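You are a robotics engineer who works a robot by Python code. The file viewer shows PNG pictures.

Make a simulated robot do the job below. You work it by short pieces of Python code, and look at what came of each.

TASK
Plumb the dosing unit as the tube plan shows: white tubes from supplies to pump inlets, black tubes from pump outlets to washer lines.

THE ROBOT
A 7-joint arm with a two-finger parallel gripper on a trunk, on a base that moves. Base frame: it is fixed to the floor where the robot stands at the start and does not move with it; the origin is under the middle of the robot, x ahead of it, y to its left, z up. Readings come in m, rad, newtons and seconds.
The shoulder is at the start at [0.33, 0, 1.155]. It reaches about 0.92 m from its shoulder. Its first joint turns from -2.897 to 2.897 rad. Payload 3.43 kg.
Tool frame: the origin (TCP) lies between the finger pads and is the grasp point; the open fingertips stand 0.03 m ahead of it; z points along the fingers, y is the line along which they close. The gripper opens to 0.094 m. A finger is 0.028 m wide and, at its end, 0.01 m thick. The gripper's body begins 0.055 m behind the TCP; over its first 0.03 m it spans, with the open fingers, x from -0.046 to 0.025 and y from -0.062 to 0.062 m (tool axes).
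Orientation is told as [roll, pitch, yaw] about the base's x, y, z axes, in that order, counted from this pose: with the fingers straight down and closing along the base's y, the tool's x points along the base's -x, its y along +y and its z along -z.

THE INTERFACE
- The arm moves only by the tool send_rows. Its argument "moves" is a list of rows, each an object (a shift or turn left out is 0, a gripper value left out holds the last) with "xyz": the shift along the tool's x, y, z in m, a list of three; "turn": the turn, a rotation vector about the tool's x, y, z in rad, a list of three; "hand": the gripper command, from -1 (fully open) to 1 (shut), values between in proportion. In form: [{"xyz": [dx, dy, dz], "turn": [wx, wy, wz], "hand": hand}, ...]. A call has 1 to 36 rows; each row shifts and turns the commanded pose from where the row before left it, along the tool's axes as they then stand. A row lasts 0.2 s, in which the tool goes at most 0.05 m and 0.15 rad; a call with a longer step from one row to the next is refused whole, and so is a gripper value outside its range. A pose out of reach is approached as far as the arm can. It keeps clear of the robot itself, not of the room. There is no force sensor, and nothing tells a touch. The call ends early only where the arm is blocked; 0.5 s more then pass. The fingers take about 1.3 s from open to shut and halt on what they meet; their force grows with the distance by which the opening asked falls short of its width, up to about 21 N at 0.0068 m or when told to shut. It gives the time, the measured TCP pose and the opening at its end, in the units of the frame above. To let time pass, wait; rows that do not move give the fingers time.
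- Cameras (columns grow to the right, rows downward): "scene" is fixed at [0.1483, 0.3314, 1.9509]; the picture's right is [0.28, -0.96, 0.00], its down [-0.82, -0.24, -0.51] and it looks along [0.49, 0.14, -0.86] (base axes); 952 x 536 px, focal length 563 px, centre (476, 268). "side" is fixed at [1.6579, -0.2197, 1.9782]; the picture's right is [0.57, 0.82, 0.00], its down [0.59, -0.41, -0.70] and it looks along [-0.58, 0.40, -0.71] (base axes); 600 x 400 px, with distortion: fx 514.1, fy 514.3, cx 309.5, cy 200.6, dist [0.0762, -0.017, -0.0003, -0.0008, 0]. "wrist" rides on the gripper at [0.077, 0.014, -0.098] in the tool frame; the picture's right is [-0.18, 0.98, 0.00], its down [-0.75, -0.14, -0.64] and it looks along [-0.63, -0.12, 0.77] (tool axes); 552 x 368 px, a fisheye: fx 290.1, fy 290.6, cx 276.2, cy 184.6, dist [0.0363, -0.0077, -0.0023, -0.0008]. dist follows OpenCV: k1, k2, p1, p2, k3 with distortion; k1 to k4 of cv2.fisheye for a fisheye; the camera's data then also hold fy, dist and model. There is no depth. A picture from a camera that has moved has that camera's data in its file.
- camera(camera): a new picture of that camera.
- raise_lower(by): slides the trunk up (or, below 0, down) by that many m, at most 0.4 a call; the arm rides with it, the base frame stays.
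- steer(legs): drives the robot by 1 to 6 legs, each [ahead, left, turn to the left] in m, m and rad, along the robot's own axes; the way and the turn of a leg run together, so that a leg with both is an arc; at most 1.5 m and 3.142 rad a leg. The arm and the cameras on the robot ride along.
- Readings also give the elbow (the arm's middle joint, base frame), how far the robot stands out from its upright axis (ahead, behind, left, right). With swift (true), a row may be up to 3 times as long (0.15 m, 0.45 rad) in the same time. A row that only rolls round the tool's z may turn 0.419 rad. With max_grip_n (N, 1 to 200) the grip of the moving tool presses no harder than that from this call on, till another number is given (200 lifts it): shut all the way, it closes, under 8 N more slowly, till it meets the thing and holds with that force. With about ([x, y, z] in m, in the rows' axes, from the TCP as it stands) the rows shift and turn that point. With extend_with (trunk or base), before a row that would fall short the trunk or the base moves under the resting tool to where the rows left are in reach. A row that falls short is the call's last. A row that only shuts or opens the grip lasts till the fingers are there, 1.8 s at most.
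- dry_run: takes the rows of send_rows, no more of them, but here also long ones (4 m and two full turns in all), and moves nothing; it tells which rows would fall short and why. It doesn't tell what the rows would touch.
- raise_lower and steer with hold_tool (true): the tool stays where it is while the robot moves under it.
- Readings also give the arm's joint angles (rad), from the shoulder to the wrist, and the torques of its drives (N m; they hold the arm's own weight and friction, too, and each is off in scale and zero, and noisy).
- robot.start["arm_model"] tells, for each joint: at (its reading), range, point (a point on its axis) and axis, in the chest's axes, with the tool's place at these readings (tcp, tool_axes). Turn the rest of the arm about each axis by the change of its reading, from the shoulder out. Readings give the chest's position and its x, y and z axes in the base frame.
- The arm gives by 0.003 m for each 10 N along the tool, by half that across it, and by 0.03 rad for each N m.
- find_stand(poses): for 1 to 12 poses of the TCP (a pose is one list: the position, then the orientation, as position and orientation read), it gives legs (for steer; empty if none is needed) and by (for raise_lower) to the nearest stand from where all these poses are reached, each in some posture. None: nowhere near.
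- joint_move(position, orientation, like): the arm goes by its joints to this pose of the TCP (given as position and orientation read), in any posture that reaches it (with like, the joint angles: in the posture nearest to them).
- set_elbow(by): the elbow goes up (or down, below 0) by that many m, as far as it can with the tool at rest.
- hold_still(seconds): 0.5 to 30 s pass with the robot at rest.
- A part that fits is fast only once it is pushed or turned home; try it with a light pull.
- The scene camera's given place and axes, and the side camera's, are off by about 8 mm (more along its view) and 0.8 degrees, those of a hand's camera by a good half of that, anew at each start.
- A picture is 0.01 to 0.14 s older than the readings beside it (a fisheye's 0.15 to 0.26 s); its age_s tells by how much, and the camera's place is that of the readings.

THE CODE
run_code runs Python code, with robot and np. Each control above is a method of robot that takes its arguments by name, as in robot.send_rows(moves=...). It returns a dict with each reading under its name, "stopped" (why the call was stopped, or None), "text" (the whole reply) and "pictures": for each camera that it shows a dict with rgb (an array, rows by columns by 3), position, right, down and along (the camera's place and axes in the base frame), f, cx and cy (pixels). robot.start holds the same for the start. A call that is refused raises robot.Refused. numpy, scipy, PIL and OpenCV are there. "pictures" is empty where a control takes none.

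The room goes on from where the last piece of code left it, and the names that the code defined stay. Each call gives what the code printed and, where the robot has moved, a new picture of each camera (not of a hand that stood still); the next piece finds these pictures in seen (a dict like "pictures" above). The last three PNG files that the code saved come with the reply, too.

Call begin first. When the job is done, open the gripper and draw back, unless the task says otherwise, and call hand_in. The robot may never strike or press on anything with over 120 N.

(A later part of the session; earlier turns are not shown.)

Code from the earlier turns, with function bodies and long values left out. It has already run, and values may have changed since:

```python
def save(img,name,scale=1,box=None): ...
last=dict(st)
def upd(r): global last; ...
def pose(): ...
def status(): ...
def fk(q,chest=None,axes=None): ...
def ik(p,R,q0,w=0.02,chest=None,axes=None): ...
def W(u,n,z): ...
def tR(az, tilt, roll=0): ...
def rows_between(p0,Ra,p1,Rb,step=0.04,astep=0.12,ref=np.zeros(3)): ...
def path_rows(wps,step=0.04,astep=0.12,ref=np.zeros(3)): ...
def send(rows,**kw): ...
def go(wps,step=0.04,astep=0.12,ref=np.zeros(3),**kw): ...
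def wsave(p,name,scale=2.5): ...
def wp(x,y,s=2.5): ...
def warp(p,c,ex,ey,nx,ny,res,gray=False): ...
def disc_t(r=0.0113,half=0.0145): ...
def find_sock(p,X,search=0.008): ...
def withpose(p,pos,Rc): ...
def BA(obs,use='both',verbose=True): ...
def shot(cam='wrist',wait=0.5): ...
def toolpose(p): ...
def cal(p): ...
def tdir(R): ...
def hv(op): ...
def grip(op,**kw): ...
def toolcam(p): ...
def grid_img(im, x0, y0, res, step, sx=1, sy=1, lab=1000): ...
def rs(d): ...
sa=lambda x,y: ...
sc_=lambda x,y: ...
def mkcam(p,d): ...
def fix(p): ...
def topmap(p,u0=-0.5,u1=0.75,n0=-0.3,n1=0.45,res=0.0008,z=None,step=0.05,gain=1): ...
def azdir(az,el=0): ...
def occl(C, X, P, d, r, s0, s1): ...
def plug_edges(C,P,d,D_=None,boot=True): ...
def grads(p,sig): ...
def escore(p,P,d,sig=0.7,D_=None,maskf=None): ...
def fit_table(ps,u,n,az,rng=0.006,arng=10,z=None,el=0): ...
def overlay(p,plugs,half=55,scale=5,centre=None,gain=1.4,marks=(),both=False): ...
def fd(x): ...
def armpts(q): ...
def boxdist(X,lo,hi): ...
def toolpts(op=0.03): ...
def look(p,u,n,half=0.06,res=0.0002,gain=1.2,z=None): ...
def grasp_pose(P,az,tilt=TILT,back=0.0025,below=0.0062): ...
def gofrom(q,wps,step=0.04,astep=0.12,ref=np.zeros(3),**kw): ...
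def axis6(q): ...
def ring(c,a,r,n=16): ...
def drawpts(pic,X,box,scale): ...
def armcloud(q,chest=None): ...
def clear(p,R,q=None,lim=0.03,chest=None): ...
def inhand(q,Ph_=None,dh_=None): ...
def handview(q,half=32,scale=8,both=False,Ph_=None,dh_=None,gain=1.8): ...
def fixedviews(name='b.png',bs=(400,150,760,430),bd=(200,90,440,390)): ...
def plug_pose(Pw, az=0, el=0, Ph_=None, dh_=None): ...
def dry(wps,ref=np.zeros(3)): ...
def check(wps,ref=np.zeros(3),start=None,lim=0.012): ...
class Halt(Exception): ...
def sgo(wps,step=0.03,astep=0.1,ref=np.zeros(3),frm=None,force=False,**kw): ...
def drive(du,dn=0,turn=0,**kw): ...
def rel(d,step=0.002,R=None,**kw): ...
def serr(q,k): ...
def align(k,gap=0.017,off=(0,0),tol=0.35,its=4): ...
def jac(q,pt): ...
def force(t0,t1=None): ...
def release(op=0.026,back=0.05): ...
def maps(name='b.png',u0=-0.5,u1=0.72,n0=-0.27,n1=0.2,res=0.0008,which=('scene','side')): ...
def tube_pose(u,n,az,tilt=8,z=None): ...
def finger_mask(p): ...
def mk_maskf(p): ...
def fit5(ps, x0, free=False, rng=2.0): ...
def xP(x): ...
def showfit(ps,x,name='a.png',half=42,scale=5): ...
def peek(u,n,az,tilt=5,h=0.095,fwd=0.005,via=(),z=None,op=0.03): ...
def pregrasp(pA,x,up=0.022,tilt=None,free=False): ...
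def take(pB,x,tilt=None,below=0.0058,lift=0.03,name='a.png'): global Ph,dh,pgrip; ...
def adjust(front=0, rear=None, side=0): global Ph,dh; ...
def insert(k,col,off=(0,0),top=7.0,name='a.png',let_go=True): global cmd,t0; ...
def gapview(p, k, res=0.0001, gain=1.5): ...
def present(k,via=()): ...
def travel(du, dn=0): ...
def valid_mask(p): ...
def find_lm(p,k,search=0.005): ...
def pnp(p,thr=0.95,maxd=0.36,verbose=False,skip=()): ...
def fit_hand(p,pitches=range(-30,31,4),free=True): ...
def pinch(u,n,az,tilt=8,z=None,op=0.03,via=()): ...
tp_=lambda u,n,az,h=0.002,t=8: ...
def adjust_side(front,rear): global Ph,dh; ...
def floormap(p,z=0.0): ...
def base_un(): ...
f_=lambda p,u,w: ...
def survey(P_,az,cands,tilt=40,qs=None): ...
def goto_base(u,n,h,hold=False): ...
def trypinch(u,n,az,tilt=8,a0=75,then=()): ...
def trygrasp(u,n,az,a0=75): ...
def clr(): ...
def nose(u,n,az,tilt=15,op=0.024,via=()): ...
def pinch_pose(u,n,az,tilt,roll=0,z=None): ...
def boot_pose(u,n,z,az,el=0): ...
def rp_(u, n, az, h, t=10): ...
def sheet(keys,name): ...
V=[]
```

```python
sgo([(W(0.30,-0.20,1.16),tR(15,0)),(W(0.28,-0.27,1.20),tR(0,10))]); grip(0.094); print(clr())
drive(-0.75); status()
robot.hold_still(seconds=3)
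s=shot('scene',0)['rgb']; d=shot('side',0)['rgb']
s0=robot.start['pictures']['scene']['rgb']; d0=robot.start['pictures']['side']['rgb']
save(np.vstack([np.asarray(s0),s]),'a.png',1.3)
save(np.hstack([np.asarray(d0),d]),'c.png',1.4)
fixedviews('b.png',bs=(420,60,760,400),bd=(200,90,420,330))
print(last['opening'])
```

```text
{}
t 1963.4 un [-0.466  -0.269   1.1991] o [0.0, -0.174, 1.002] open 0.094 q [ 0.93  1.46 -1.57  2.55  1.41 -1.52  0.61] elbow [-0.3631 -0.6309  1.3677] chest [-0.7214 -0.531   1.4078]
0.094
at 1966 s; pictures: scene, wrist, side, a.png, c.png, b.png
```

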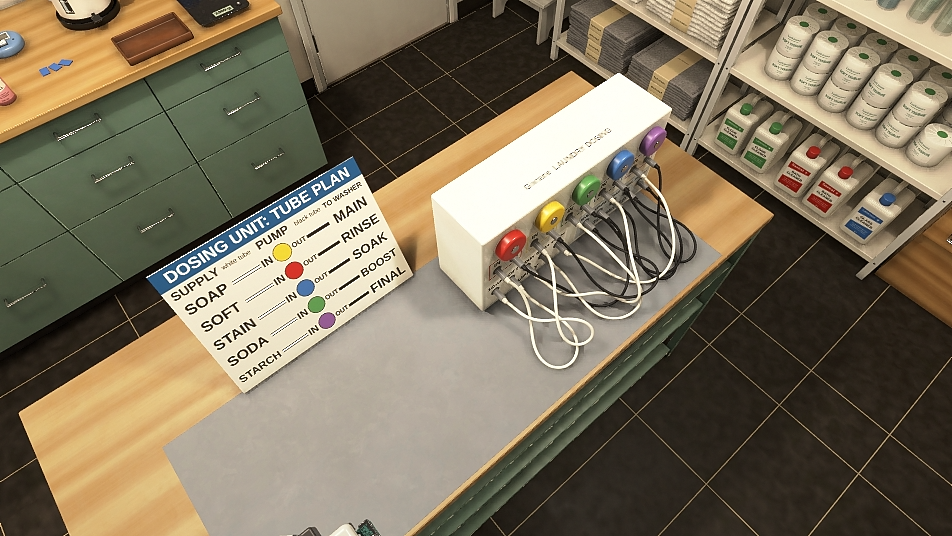

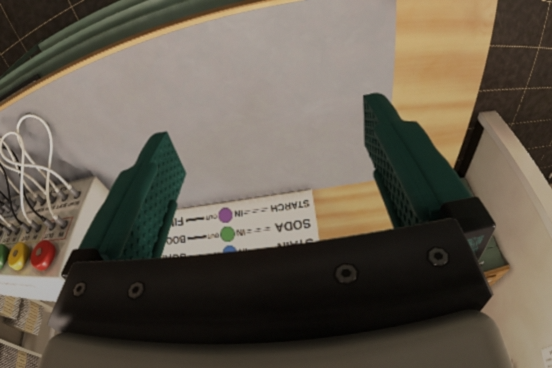

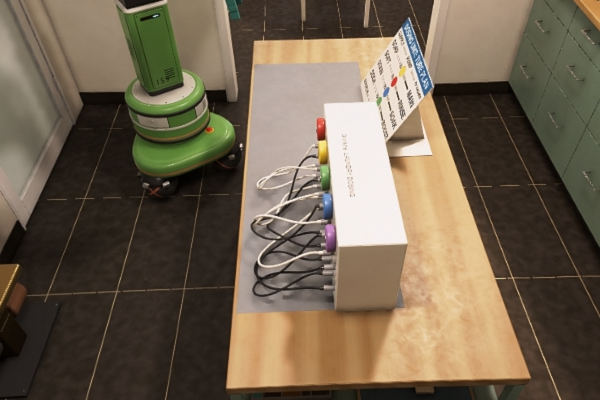

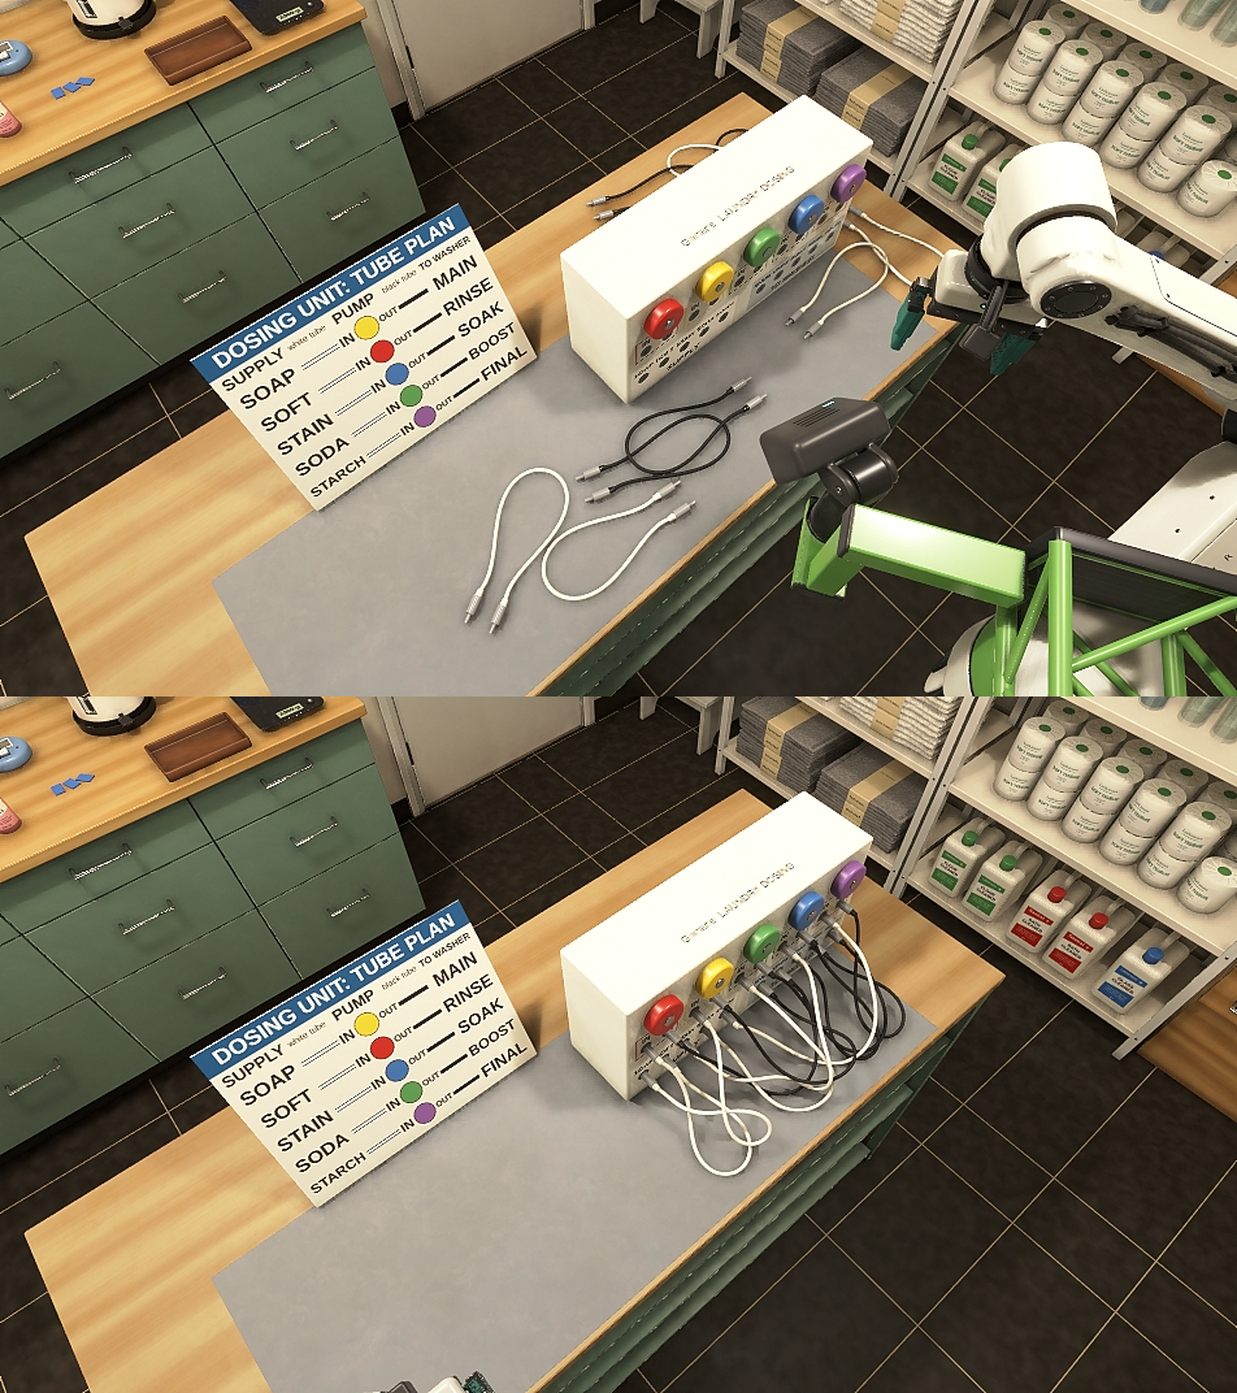

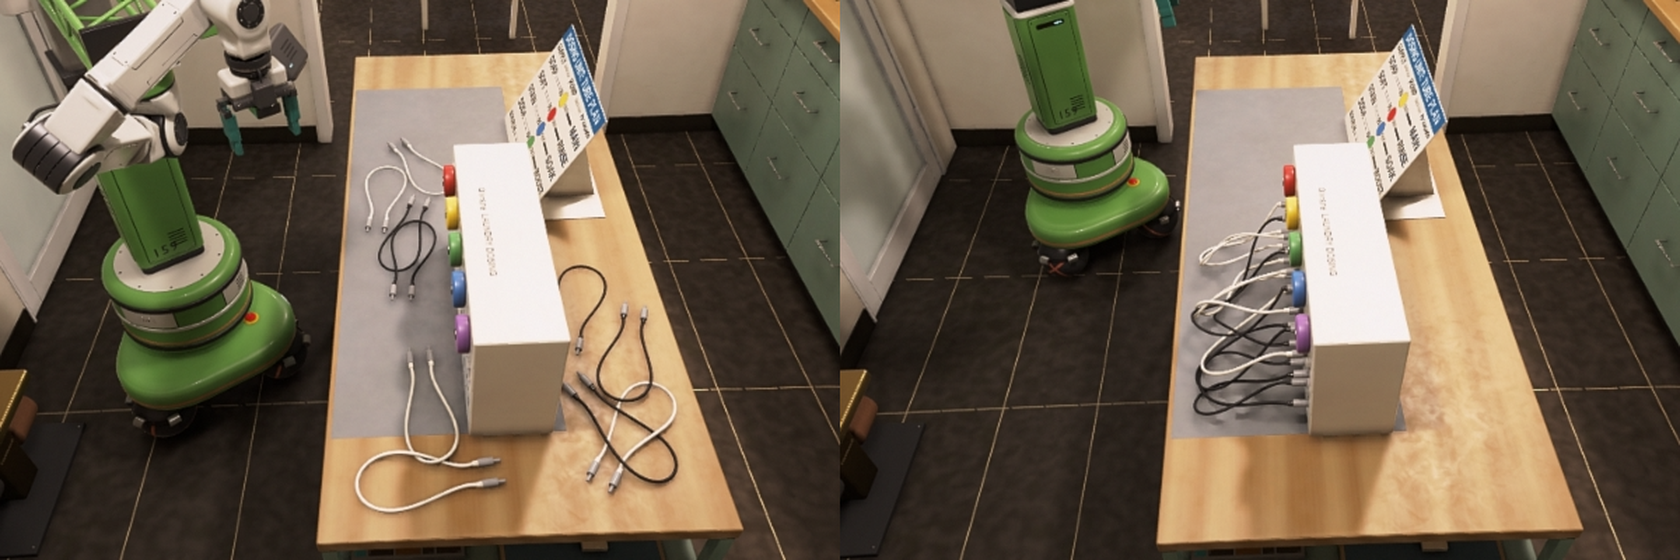

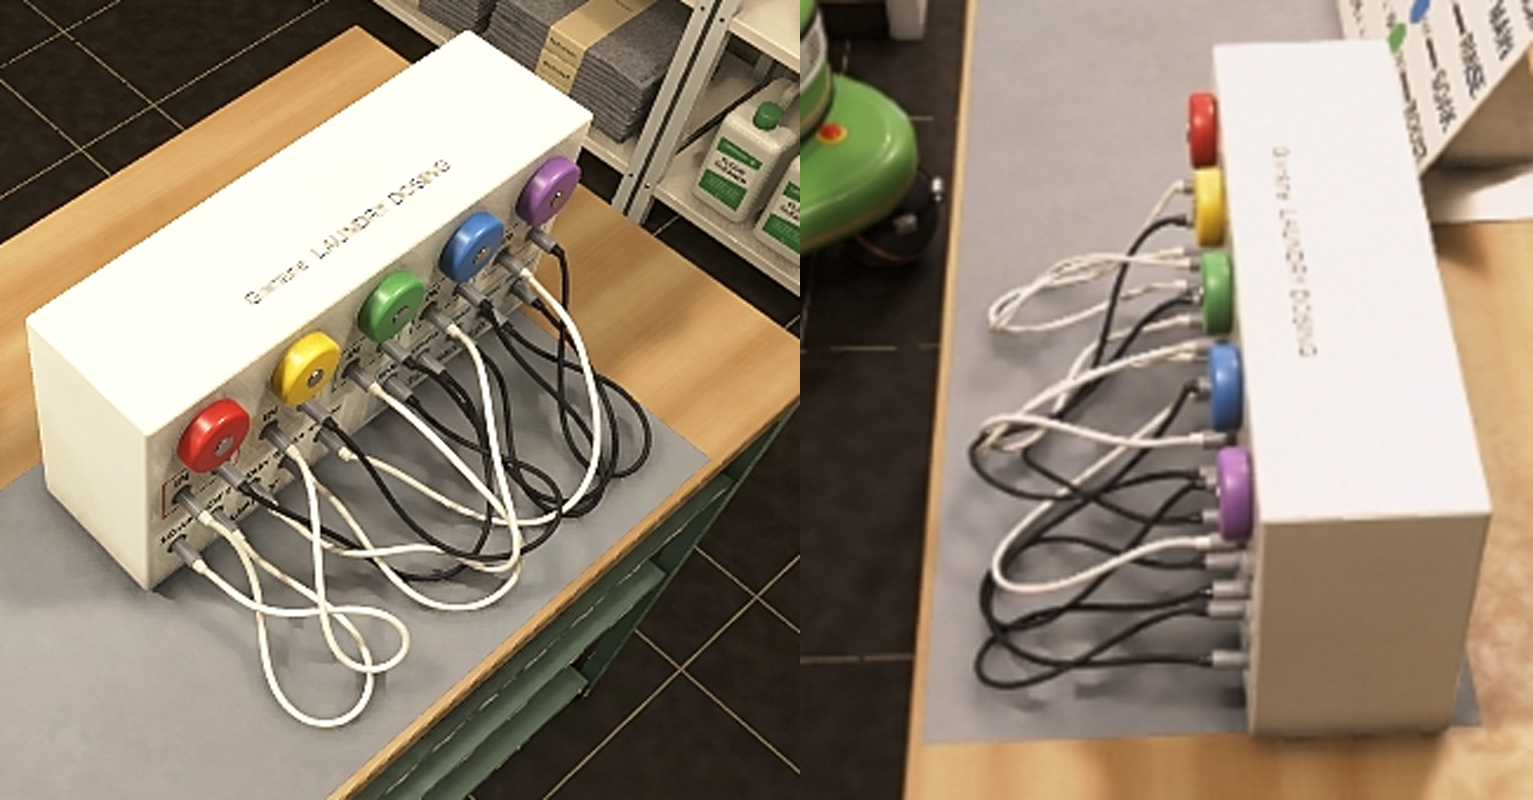

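Request:
hand_in()

```text
Handed in.
```

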